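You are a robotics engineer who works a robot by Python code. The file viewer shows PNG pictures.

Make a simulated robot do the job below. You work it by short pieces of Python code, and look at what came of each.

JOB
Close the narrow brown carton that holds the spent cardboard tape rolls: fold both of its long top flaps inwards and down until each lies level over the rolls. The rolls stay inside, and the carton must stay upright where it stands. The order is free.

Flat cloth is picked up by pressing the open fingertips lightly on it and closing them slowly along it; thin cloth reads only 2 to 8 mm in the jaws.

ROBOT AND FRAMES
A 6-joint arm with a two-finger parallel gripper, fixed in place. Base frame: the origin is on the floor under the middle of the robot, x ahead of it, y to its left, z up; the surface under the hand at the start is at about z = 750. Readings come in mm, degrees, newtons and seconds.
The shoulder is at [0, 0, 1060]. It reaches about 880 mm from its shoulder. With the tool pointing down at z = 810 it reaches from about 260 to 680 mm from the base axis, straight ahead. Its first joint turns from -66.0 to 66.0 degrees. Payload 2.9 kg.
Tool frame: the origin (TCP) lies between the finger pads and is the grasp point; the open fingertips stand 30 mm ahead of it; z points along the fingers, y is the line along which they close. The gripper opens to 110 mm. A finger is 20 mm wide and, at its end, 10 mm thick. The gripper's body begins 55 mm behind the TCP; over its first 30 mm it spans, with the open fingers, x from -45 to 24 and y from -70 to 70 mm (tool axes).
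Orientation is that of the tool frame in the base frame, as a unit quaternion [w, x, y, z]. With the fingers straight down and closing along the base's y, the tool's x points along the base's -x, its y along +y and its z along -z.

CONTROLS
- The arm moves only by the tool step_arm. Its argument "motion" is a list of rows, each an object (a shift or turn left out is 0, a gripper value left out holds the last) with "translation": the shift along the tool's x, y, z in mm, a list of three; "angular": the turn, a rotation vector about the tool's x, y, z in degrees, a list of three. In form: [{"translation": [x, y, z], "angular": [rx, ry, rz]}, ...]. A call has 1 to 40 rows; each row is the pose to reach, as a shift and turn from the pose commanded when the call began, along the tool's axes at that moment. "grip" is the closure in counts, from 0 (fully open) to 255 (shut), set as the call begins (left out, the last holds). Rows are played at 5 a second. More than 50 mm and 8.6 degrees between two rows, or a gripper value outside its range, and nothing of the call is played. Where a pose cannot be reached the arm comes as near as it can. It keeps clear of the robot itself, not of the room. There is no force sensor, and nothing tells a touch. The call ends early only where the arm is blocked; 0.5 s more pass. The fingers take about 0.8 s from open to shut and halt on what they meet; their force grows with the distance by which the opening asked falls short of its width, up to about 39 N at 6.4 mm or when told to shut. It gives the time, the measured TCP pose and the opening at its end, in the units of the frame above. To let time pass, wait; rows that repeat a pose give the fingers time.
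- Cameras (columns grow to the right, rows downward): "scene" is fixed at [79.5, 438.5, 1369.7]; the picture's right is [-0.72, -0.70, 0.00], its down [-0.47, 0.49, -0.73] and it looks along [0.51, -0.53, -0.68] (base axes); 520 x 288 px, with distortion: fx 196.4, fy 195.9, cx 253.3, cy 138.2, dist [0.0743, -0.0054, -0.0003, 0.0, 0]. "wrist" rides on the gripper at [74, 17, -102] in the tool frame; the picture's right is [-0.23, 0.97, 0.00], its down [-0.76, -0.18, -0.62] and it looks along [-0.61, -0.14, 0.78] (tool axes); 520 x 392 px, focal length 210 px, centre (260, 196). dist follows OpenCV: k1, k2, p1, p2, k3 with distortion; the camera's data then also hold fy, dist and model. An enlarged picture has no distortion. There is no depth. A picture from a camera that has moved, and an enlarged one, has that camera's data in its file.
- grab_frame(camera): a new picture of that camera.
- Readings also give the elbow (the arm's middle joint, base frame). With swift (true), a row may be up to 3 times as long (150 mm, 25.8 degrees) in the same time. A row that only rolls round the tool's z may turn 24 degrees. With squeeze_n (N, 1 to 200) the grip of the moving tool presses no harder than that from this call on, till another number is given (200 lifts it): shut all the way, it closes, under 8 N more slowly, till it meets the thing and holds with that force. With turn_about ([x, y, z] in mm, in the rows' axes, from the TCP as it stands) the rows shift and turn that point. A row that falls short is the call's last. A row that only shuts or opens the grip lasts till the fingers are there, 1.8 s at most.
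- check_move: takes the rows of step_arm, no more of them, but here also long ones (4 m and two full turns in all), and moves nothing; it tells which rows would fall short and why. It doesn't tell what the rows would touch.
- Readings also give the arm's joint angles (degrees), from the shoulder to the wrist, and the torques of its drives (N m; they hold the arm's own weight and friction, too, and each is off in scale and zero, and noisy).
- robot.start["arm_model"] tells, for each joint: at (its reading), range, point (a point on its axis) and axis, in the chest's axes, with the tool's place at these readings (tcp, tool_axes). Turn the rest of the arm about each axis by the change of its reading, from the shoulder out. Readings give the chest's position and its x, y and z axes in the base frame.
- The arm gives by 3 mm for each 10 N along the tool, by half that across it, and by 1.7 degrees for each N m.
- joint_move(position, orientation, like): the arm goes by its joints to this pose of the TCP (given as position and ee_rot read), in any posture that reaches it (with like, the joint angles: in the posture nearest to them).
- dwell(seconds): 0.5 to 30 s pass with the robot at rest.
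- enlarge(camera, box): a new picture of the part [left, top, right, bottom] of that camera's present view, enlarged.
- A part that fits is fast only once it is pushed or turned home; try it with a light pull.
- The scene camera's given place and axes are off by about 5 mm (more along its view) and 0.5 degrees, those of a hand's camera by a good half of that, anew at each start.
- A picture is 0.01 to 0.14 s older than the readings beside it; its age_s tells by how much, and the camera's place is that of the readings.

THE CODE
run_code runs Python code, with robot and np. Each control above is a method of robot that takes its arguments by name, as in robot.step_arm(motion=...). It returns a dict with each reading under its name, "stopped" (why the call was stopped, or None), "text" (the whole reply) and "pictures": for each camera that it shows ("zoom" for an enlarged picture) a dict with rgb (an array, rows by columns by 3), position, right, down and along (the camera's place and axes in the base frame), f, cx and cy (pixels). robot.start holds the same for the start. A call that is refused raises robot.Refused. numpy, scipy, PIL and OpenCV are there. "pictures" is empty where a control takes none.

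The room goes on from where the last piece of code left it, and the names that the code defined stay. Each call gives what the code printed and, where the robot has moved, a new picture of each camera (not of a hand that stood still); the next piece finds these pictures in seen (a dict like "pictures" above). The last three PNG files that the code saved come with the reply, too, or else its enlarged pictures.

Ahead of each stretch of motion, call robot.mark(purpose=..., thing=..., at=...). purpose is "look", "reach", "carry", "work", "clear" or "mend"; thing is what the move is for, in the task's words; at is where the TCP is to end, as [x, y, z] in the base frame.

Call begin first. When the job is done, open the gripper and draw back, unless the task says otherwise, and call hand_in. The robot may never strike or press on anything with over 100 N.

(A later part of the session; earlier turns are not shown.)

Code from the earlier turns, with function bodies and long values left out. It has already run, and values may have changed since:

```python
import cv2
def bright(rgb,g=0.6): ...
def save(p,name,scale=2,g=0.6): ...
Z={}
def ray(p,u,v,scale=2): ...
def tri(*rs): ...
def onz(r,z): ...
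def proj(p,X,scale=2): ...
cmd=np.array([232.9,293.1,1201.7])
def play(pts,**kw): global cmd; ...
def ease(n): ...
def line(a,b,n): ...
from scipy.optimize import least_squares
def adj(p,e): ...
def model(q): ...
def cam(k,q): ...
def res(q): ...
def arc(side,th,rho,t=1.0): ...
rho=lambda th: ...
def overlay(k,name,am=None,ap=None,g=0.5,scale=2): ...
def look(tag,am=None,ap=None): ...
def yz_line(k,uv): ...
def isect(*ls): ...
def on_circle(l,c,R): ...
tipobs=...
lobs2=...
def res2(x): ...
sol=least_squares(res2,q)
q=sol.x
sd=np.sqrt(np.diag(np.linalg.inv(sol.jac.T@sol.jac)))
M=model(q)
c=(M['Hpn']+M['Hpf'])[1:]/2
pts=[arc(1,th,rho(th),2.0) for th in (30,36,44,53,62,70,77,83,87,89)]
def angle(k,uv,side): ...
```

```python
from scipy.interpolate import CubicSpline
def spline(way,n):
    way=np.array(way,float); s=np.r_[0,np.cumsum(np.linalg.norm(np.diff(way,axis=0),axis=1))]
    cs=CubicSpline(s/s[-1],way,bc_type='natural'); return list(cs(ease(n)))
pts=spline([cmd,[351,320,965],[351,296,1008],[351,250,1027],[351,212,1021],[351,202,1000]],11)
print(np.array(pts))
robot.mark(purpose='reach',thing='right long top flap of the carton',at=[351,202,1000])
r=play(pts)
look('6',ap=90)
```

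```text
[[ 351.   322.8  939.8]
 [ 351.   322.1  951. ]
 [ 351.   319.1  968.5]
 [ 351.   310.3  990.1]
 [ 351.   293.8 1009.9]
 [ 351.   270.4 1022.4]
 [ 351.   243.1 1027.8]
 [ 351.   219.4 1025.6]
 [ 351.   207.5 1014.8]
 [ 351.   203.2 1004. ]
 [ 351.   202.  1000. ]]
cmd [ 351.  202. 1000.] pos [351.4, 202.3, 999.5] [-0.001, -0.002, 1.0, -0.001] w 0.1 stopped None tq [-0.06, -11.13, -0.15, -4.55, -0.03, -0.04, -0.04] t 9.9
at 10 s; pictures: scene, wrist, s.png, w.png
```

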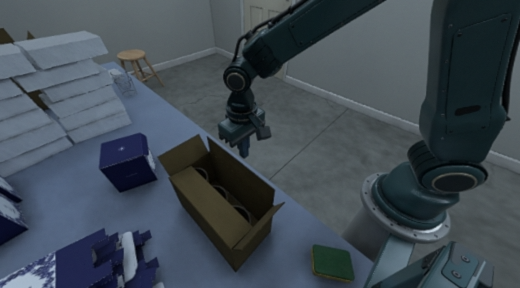

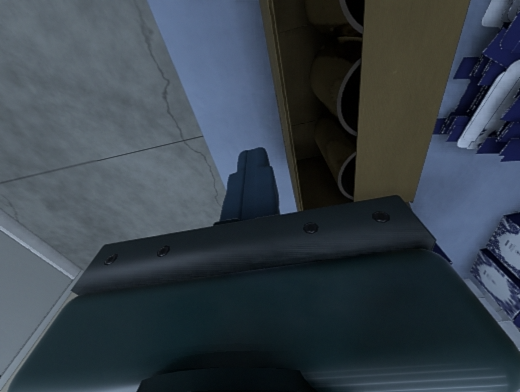

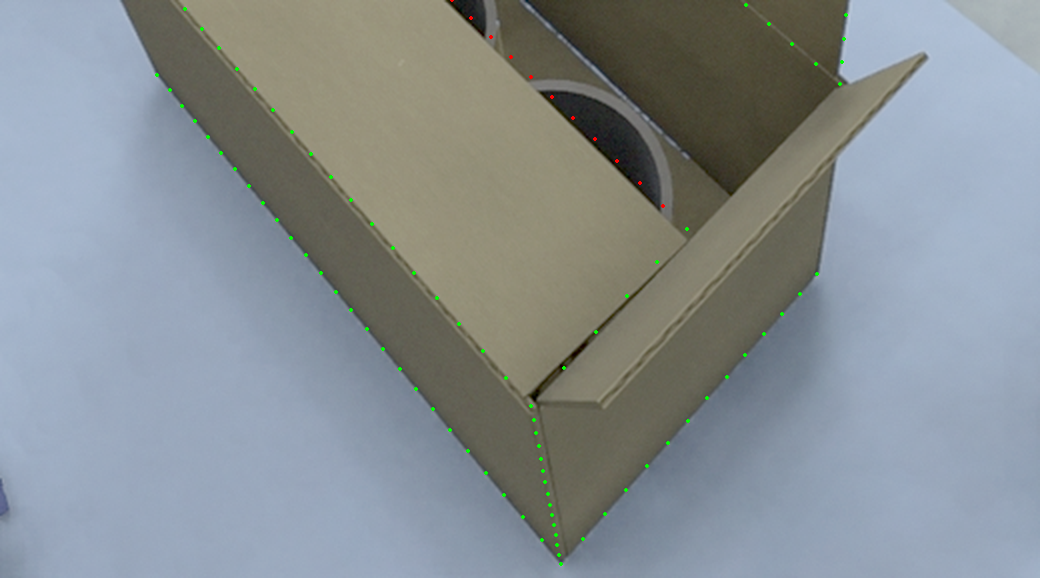

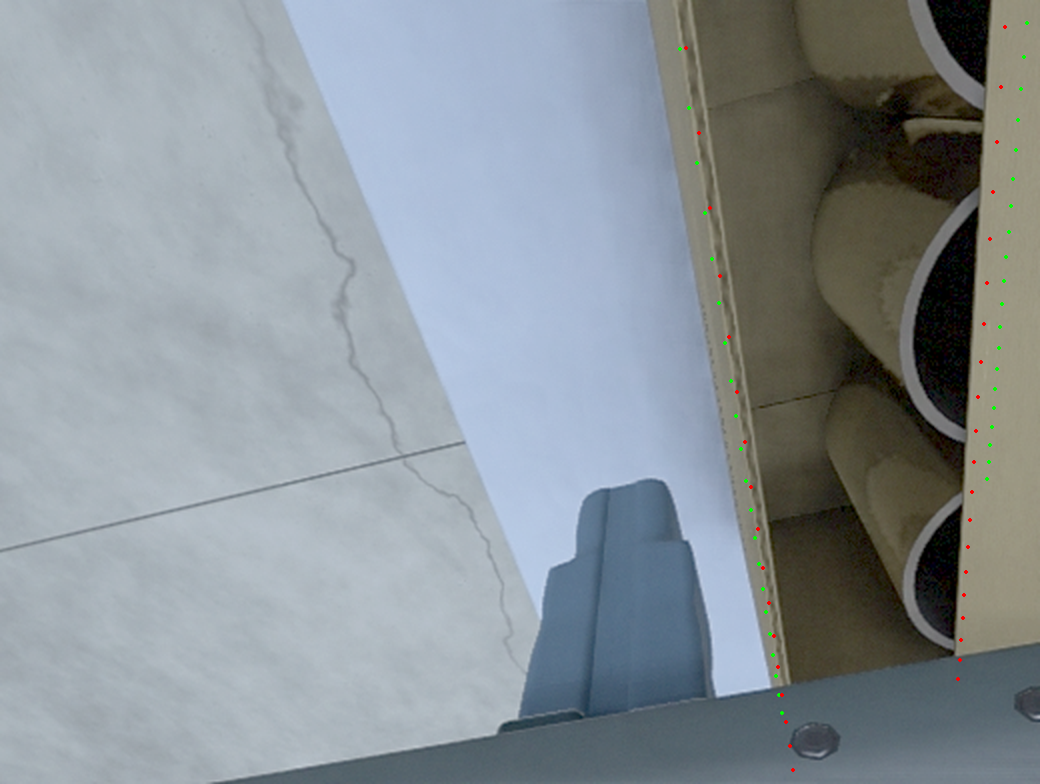

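```python
pts=[np.array([351,204,996.]),np.array([351,208,992.5])]+[arc(-1,th,rho(th),2.0) for th in (-2,5,13,22,31,40,49,58,66,73,79,83,85.5,86.5)]
print(np.array(pts))
robot.mark(purpose='work',thing='right long top flap of the carton',at=[float(a) for a in pts[-1]])
r=play(pts)
look('7',am=90,ap=90)
```

```text
[[351.  204.  996. ]
 [351.  208.  992.5]
 [351.  214.6 991.9]
 [351.  221.8 991.7]
 [351.  229.9 990.2]
 [351.  238.5 987.3]
 [351.  246.5 983.1]
 [351.  253.7 977.8]
 [351.  259.9 971.4]
 [351.  264.9 964.3]
 [351.  268.4 957.3]
 [351.  270.7 951. ]
 [351.  271.9 945.4]
 [351.  272.4 941.6]
 [351.  272.6 939.3]
 [351.  272.7 938.3]]
cmd [351.  272.7 938.3] pos [350.6, 272.6, 937.7] [-0.001, -0.001, 1.0, -0.001] w 0.1 stopped None tq [-0.25, -12.1, -0.01, -4.34, -0.12, -0.05, -0.01] t 13.3
at 13 s; pictures: scene, wrist, s.png, w.png
```

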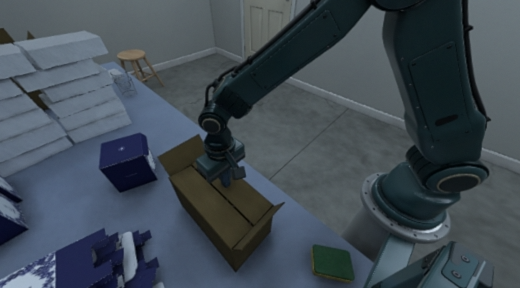

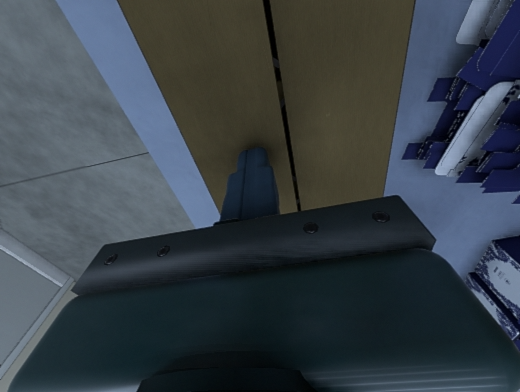

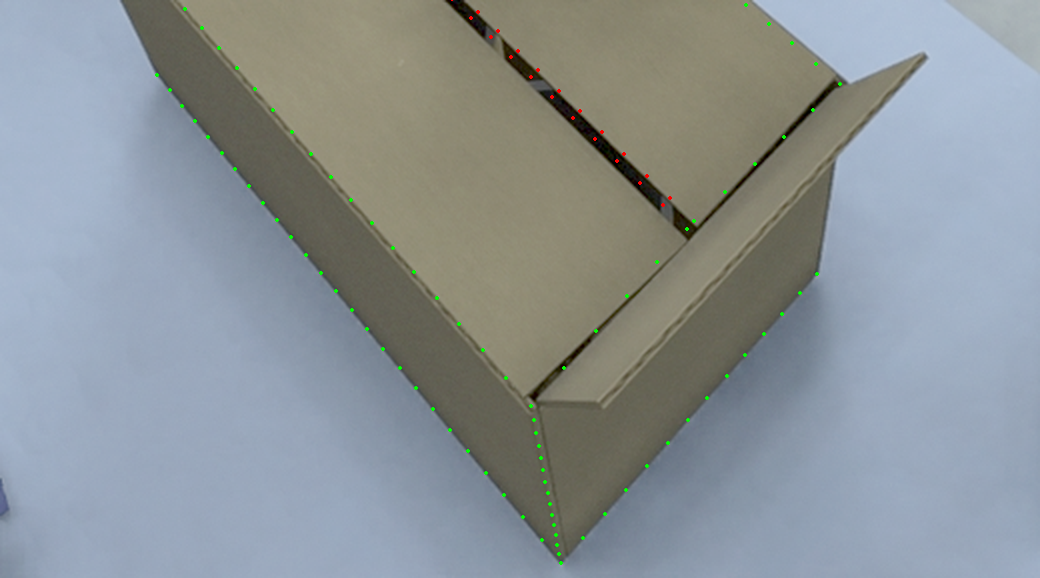

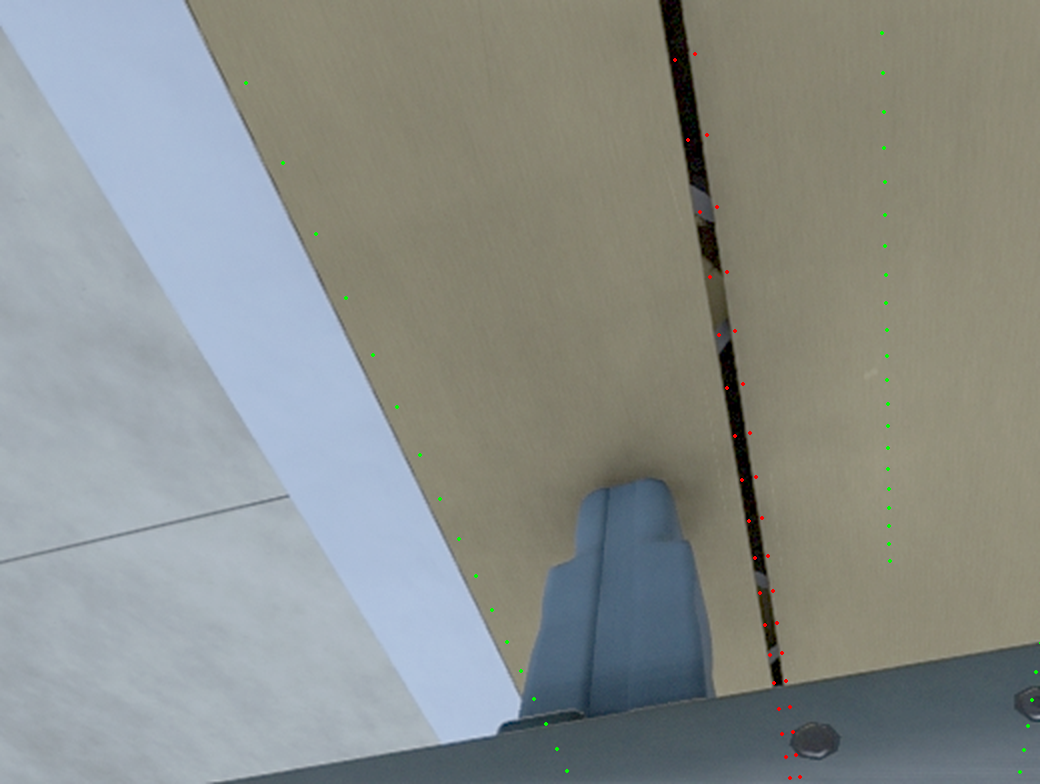

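```python
robot.mark(purpose='clear',thing='carton',at=[325,280,1110])
r=play([cmd+[0,0,6],cmd+[0,0,20]])
r=play(spline([cmd,[347,274,1030],[325,280,1110]],7),grip=0)
look('8',am=90,ap=90)
```

```text
cmd [351.  272.7 958.3] pos [349.9, 271.4, 956.9] [-0.001, -0.002, 1.0, -0.001] w 0.1 stopped None tq [-0.2, -12.11, 0.06, -5.21, -0.13, 0.08, 0.01] t 14.2
cmd [ 325.  280. 1110.] pos [324.0, 281.0, 1111.5] [0.0, 0.001, 1.0, 0.0] w 109.8 stopped None tq [-0.06, -10.15, -0.2, -5.76, -0.23, 0.04, 0.03] t 16.1
at 16 s; pictures: scene, wrist, s.png, w.png
```

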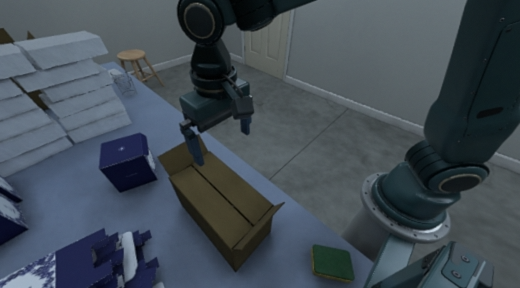

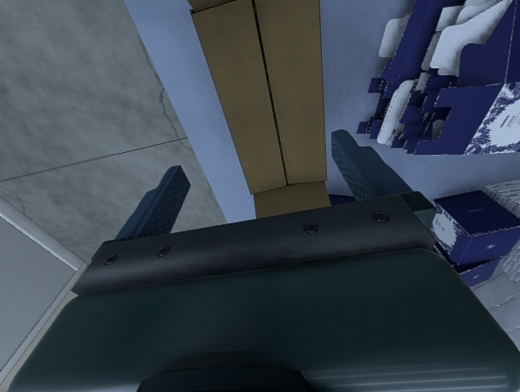

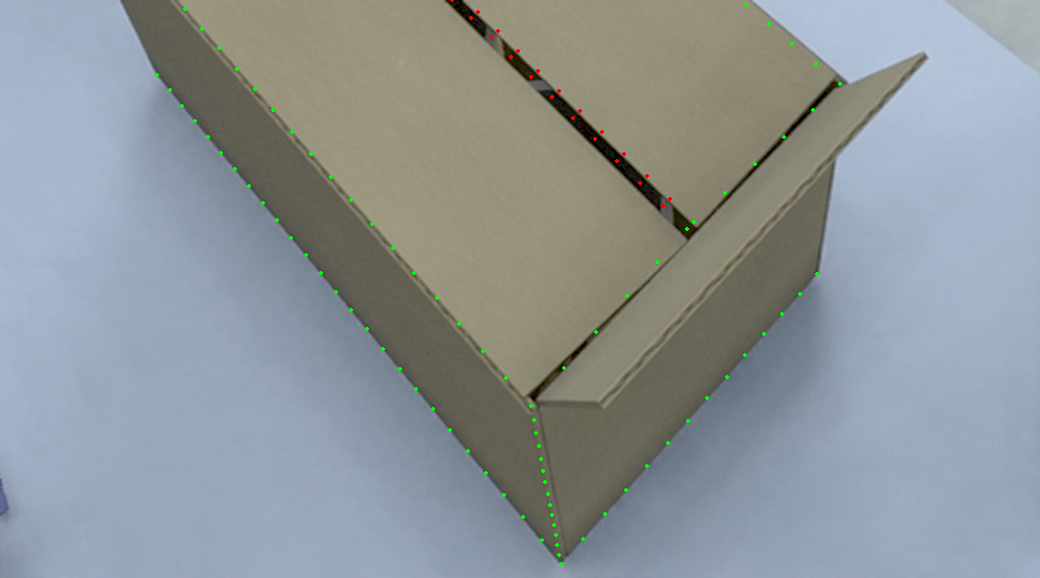

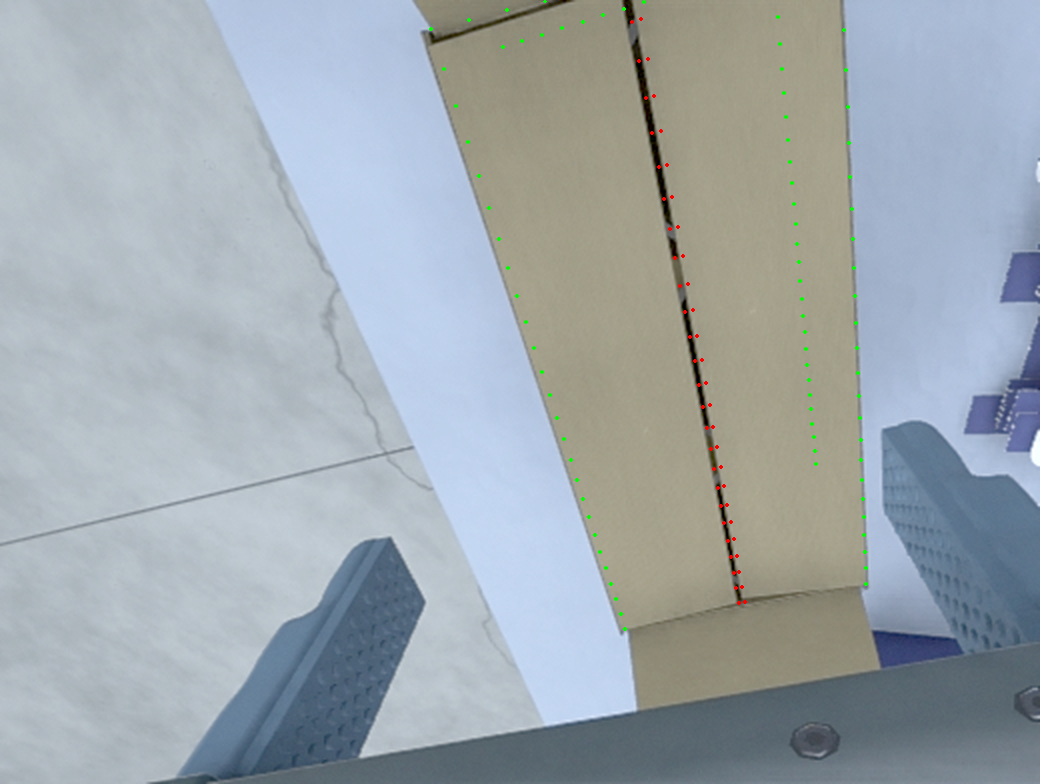

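```python
robot.dwell(seconds=2)
Z['w9']=robot.enlarge(camera='wrist',box=[245,155,335,222])['pictures']['zoom']; save(Z['w9'],'w9.png',g=.5)
Z['s9']=robot.enlarge(camera='scene',box=[160,196,300,274])['pictures']['zoom']; save(Z['s9'],'s9.png',g=.5)
Z['s9b']=robot.enlarge(camera='scene',box=[150,140,237,189])['pictures']['zoom']; save(Z['s9b'],'s9b.png',g=.5)
a=cv2.GaussianBlur(Z['s9']['rgb'].astype(float),(5,5),0); b=cv2.GaussianBlur(Z['s8']['rgb'].astype(float),(5,5),0)
print('change since lift-off',np.abs(a-b).max())
print('left',angle('s9',(686,238),1)[1],'right',angle('s9',(696,228),-1))
```

```text
change since lift-off 5.2734375
left (array([299.6, 895.9]), 95.8) right [(array([295.9, 898.5]), 93.6), (array([286.4, 868. ]), 121.0)]
at 18 s; pictures: scene, wrist, w9.png, s9.png, s9b.png
```

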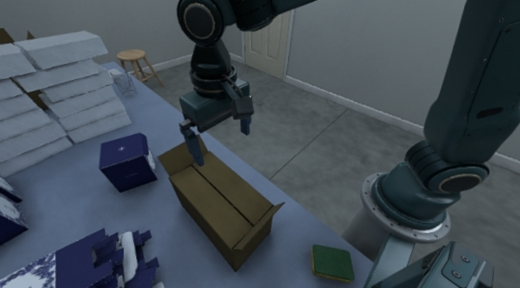

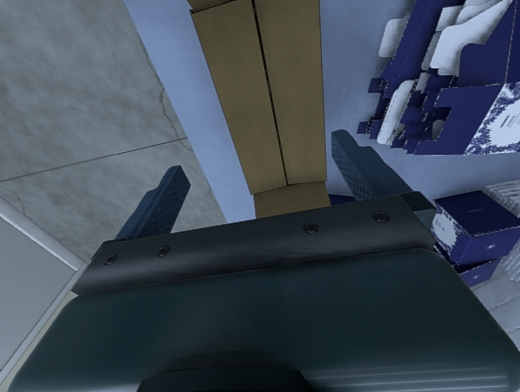

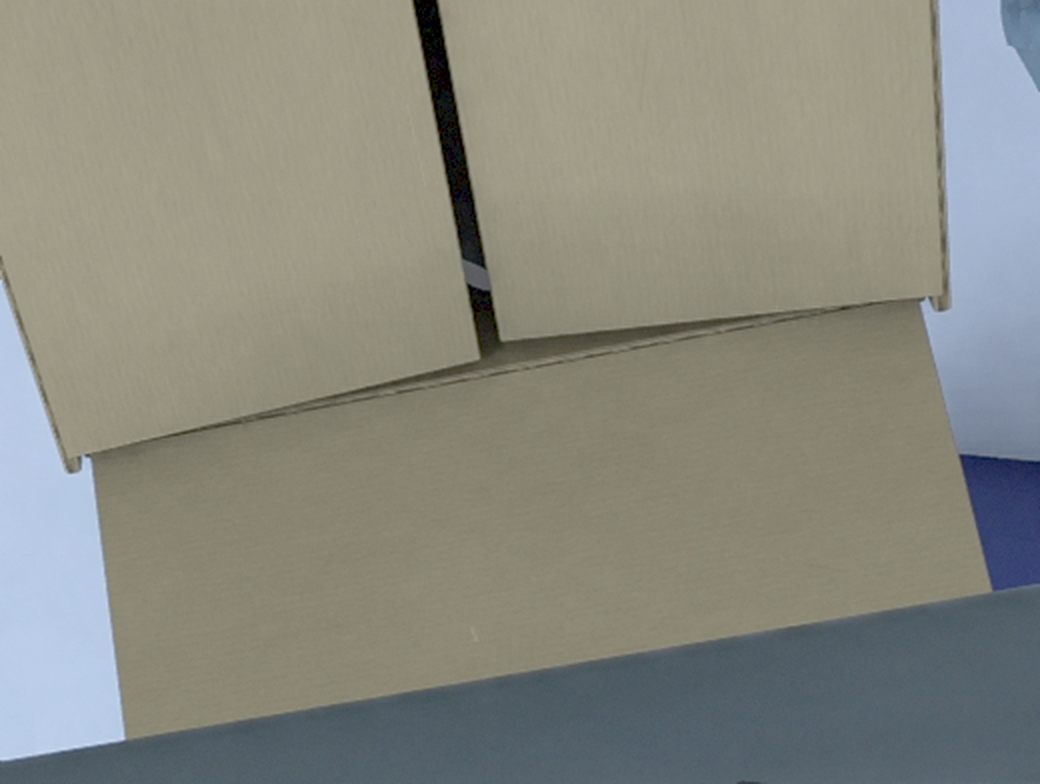

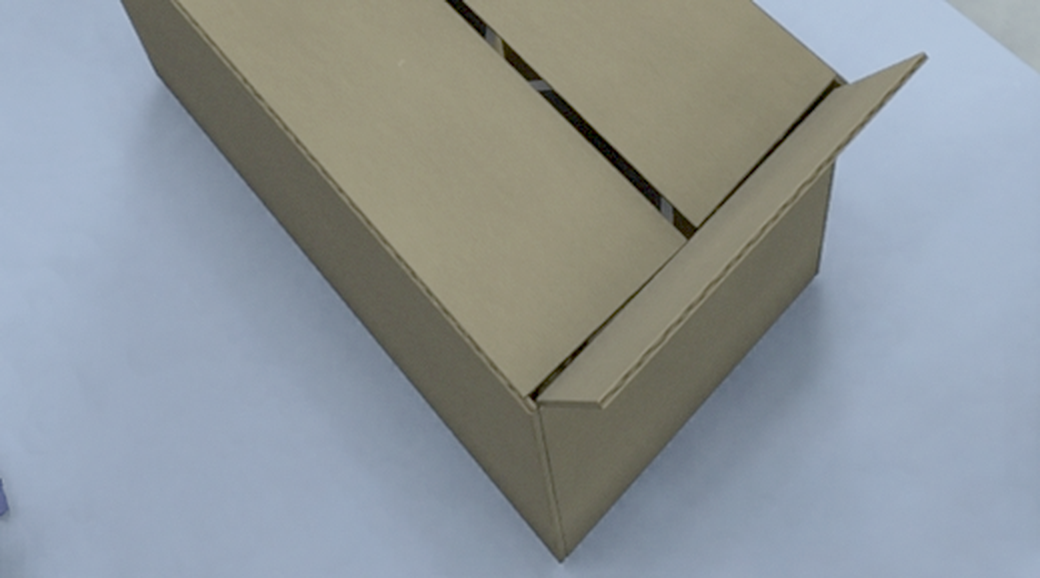

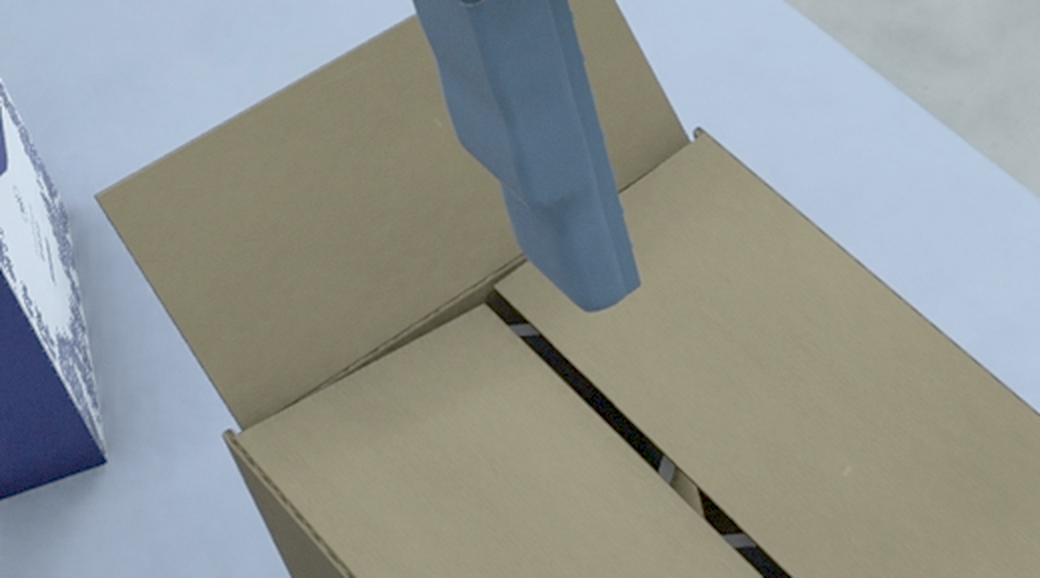

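```python
def onx(k,uv,x):
    o,d=ray(cam(k,q),*uv); return o+d*(x-o[0])/d[0]
for k,pts_ in(('w9',[(78,456),(480,358),(501,341),(932,296)]),('s9b',[(703,137),(495,288),(485,303),(238,435)])):
    P=[onx(k,uv,485.3) for uv in pts_]; print(k,P)
    print('dip right',np.degrees(np.arctan2(P[0][2]-P[1][2],abs(P[0][1]-P[1][1]))),'dip left',np.degrees(np.arctan2(P[3][2]-P[2][2],abs(P[3][1]-P[2][1]))))
```

```text
w9 [array([485.3, 228.4, 908.5]), array([485.3, 294.4, 902.4]), array([485.3, 298.2, 898.9]), array([485.3, 363.8, 908. ])]
dip right 5.313986060265479 dip left 7.858385132772107
s9b [array([485.3, 227.7, 904.1]), array([485.3, 295.1, 898.8]), array([485.3, 298.8, 896. ]), array([485.3, 365.7, 905.3])]
dip right 4.5067938608035965 dip left 7.918947510720801
at 18 s; pictures: none, as the robot has not moved
```

Request:
hand_in()

```text
Handed in.
```

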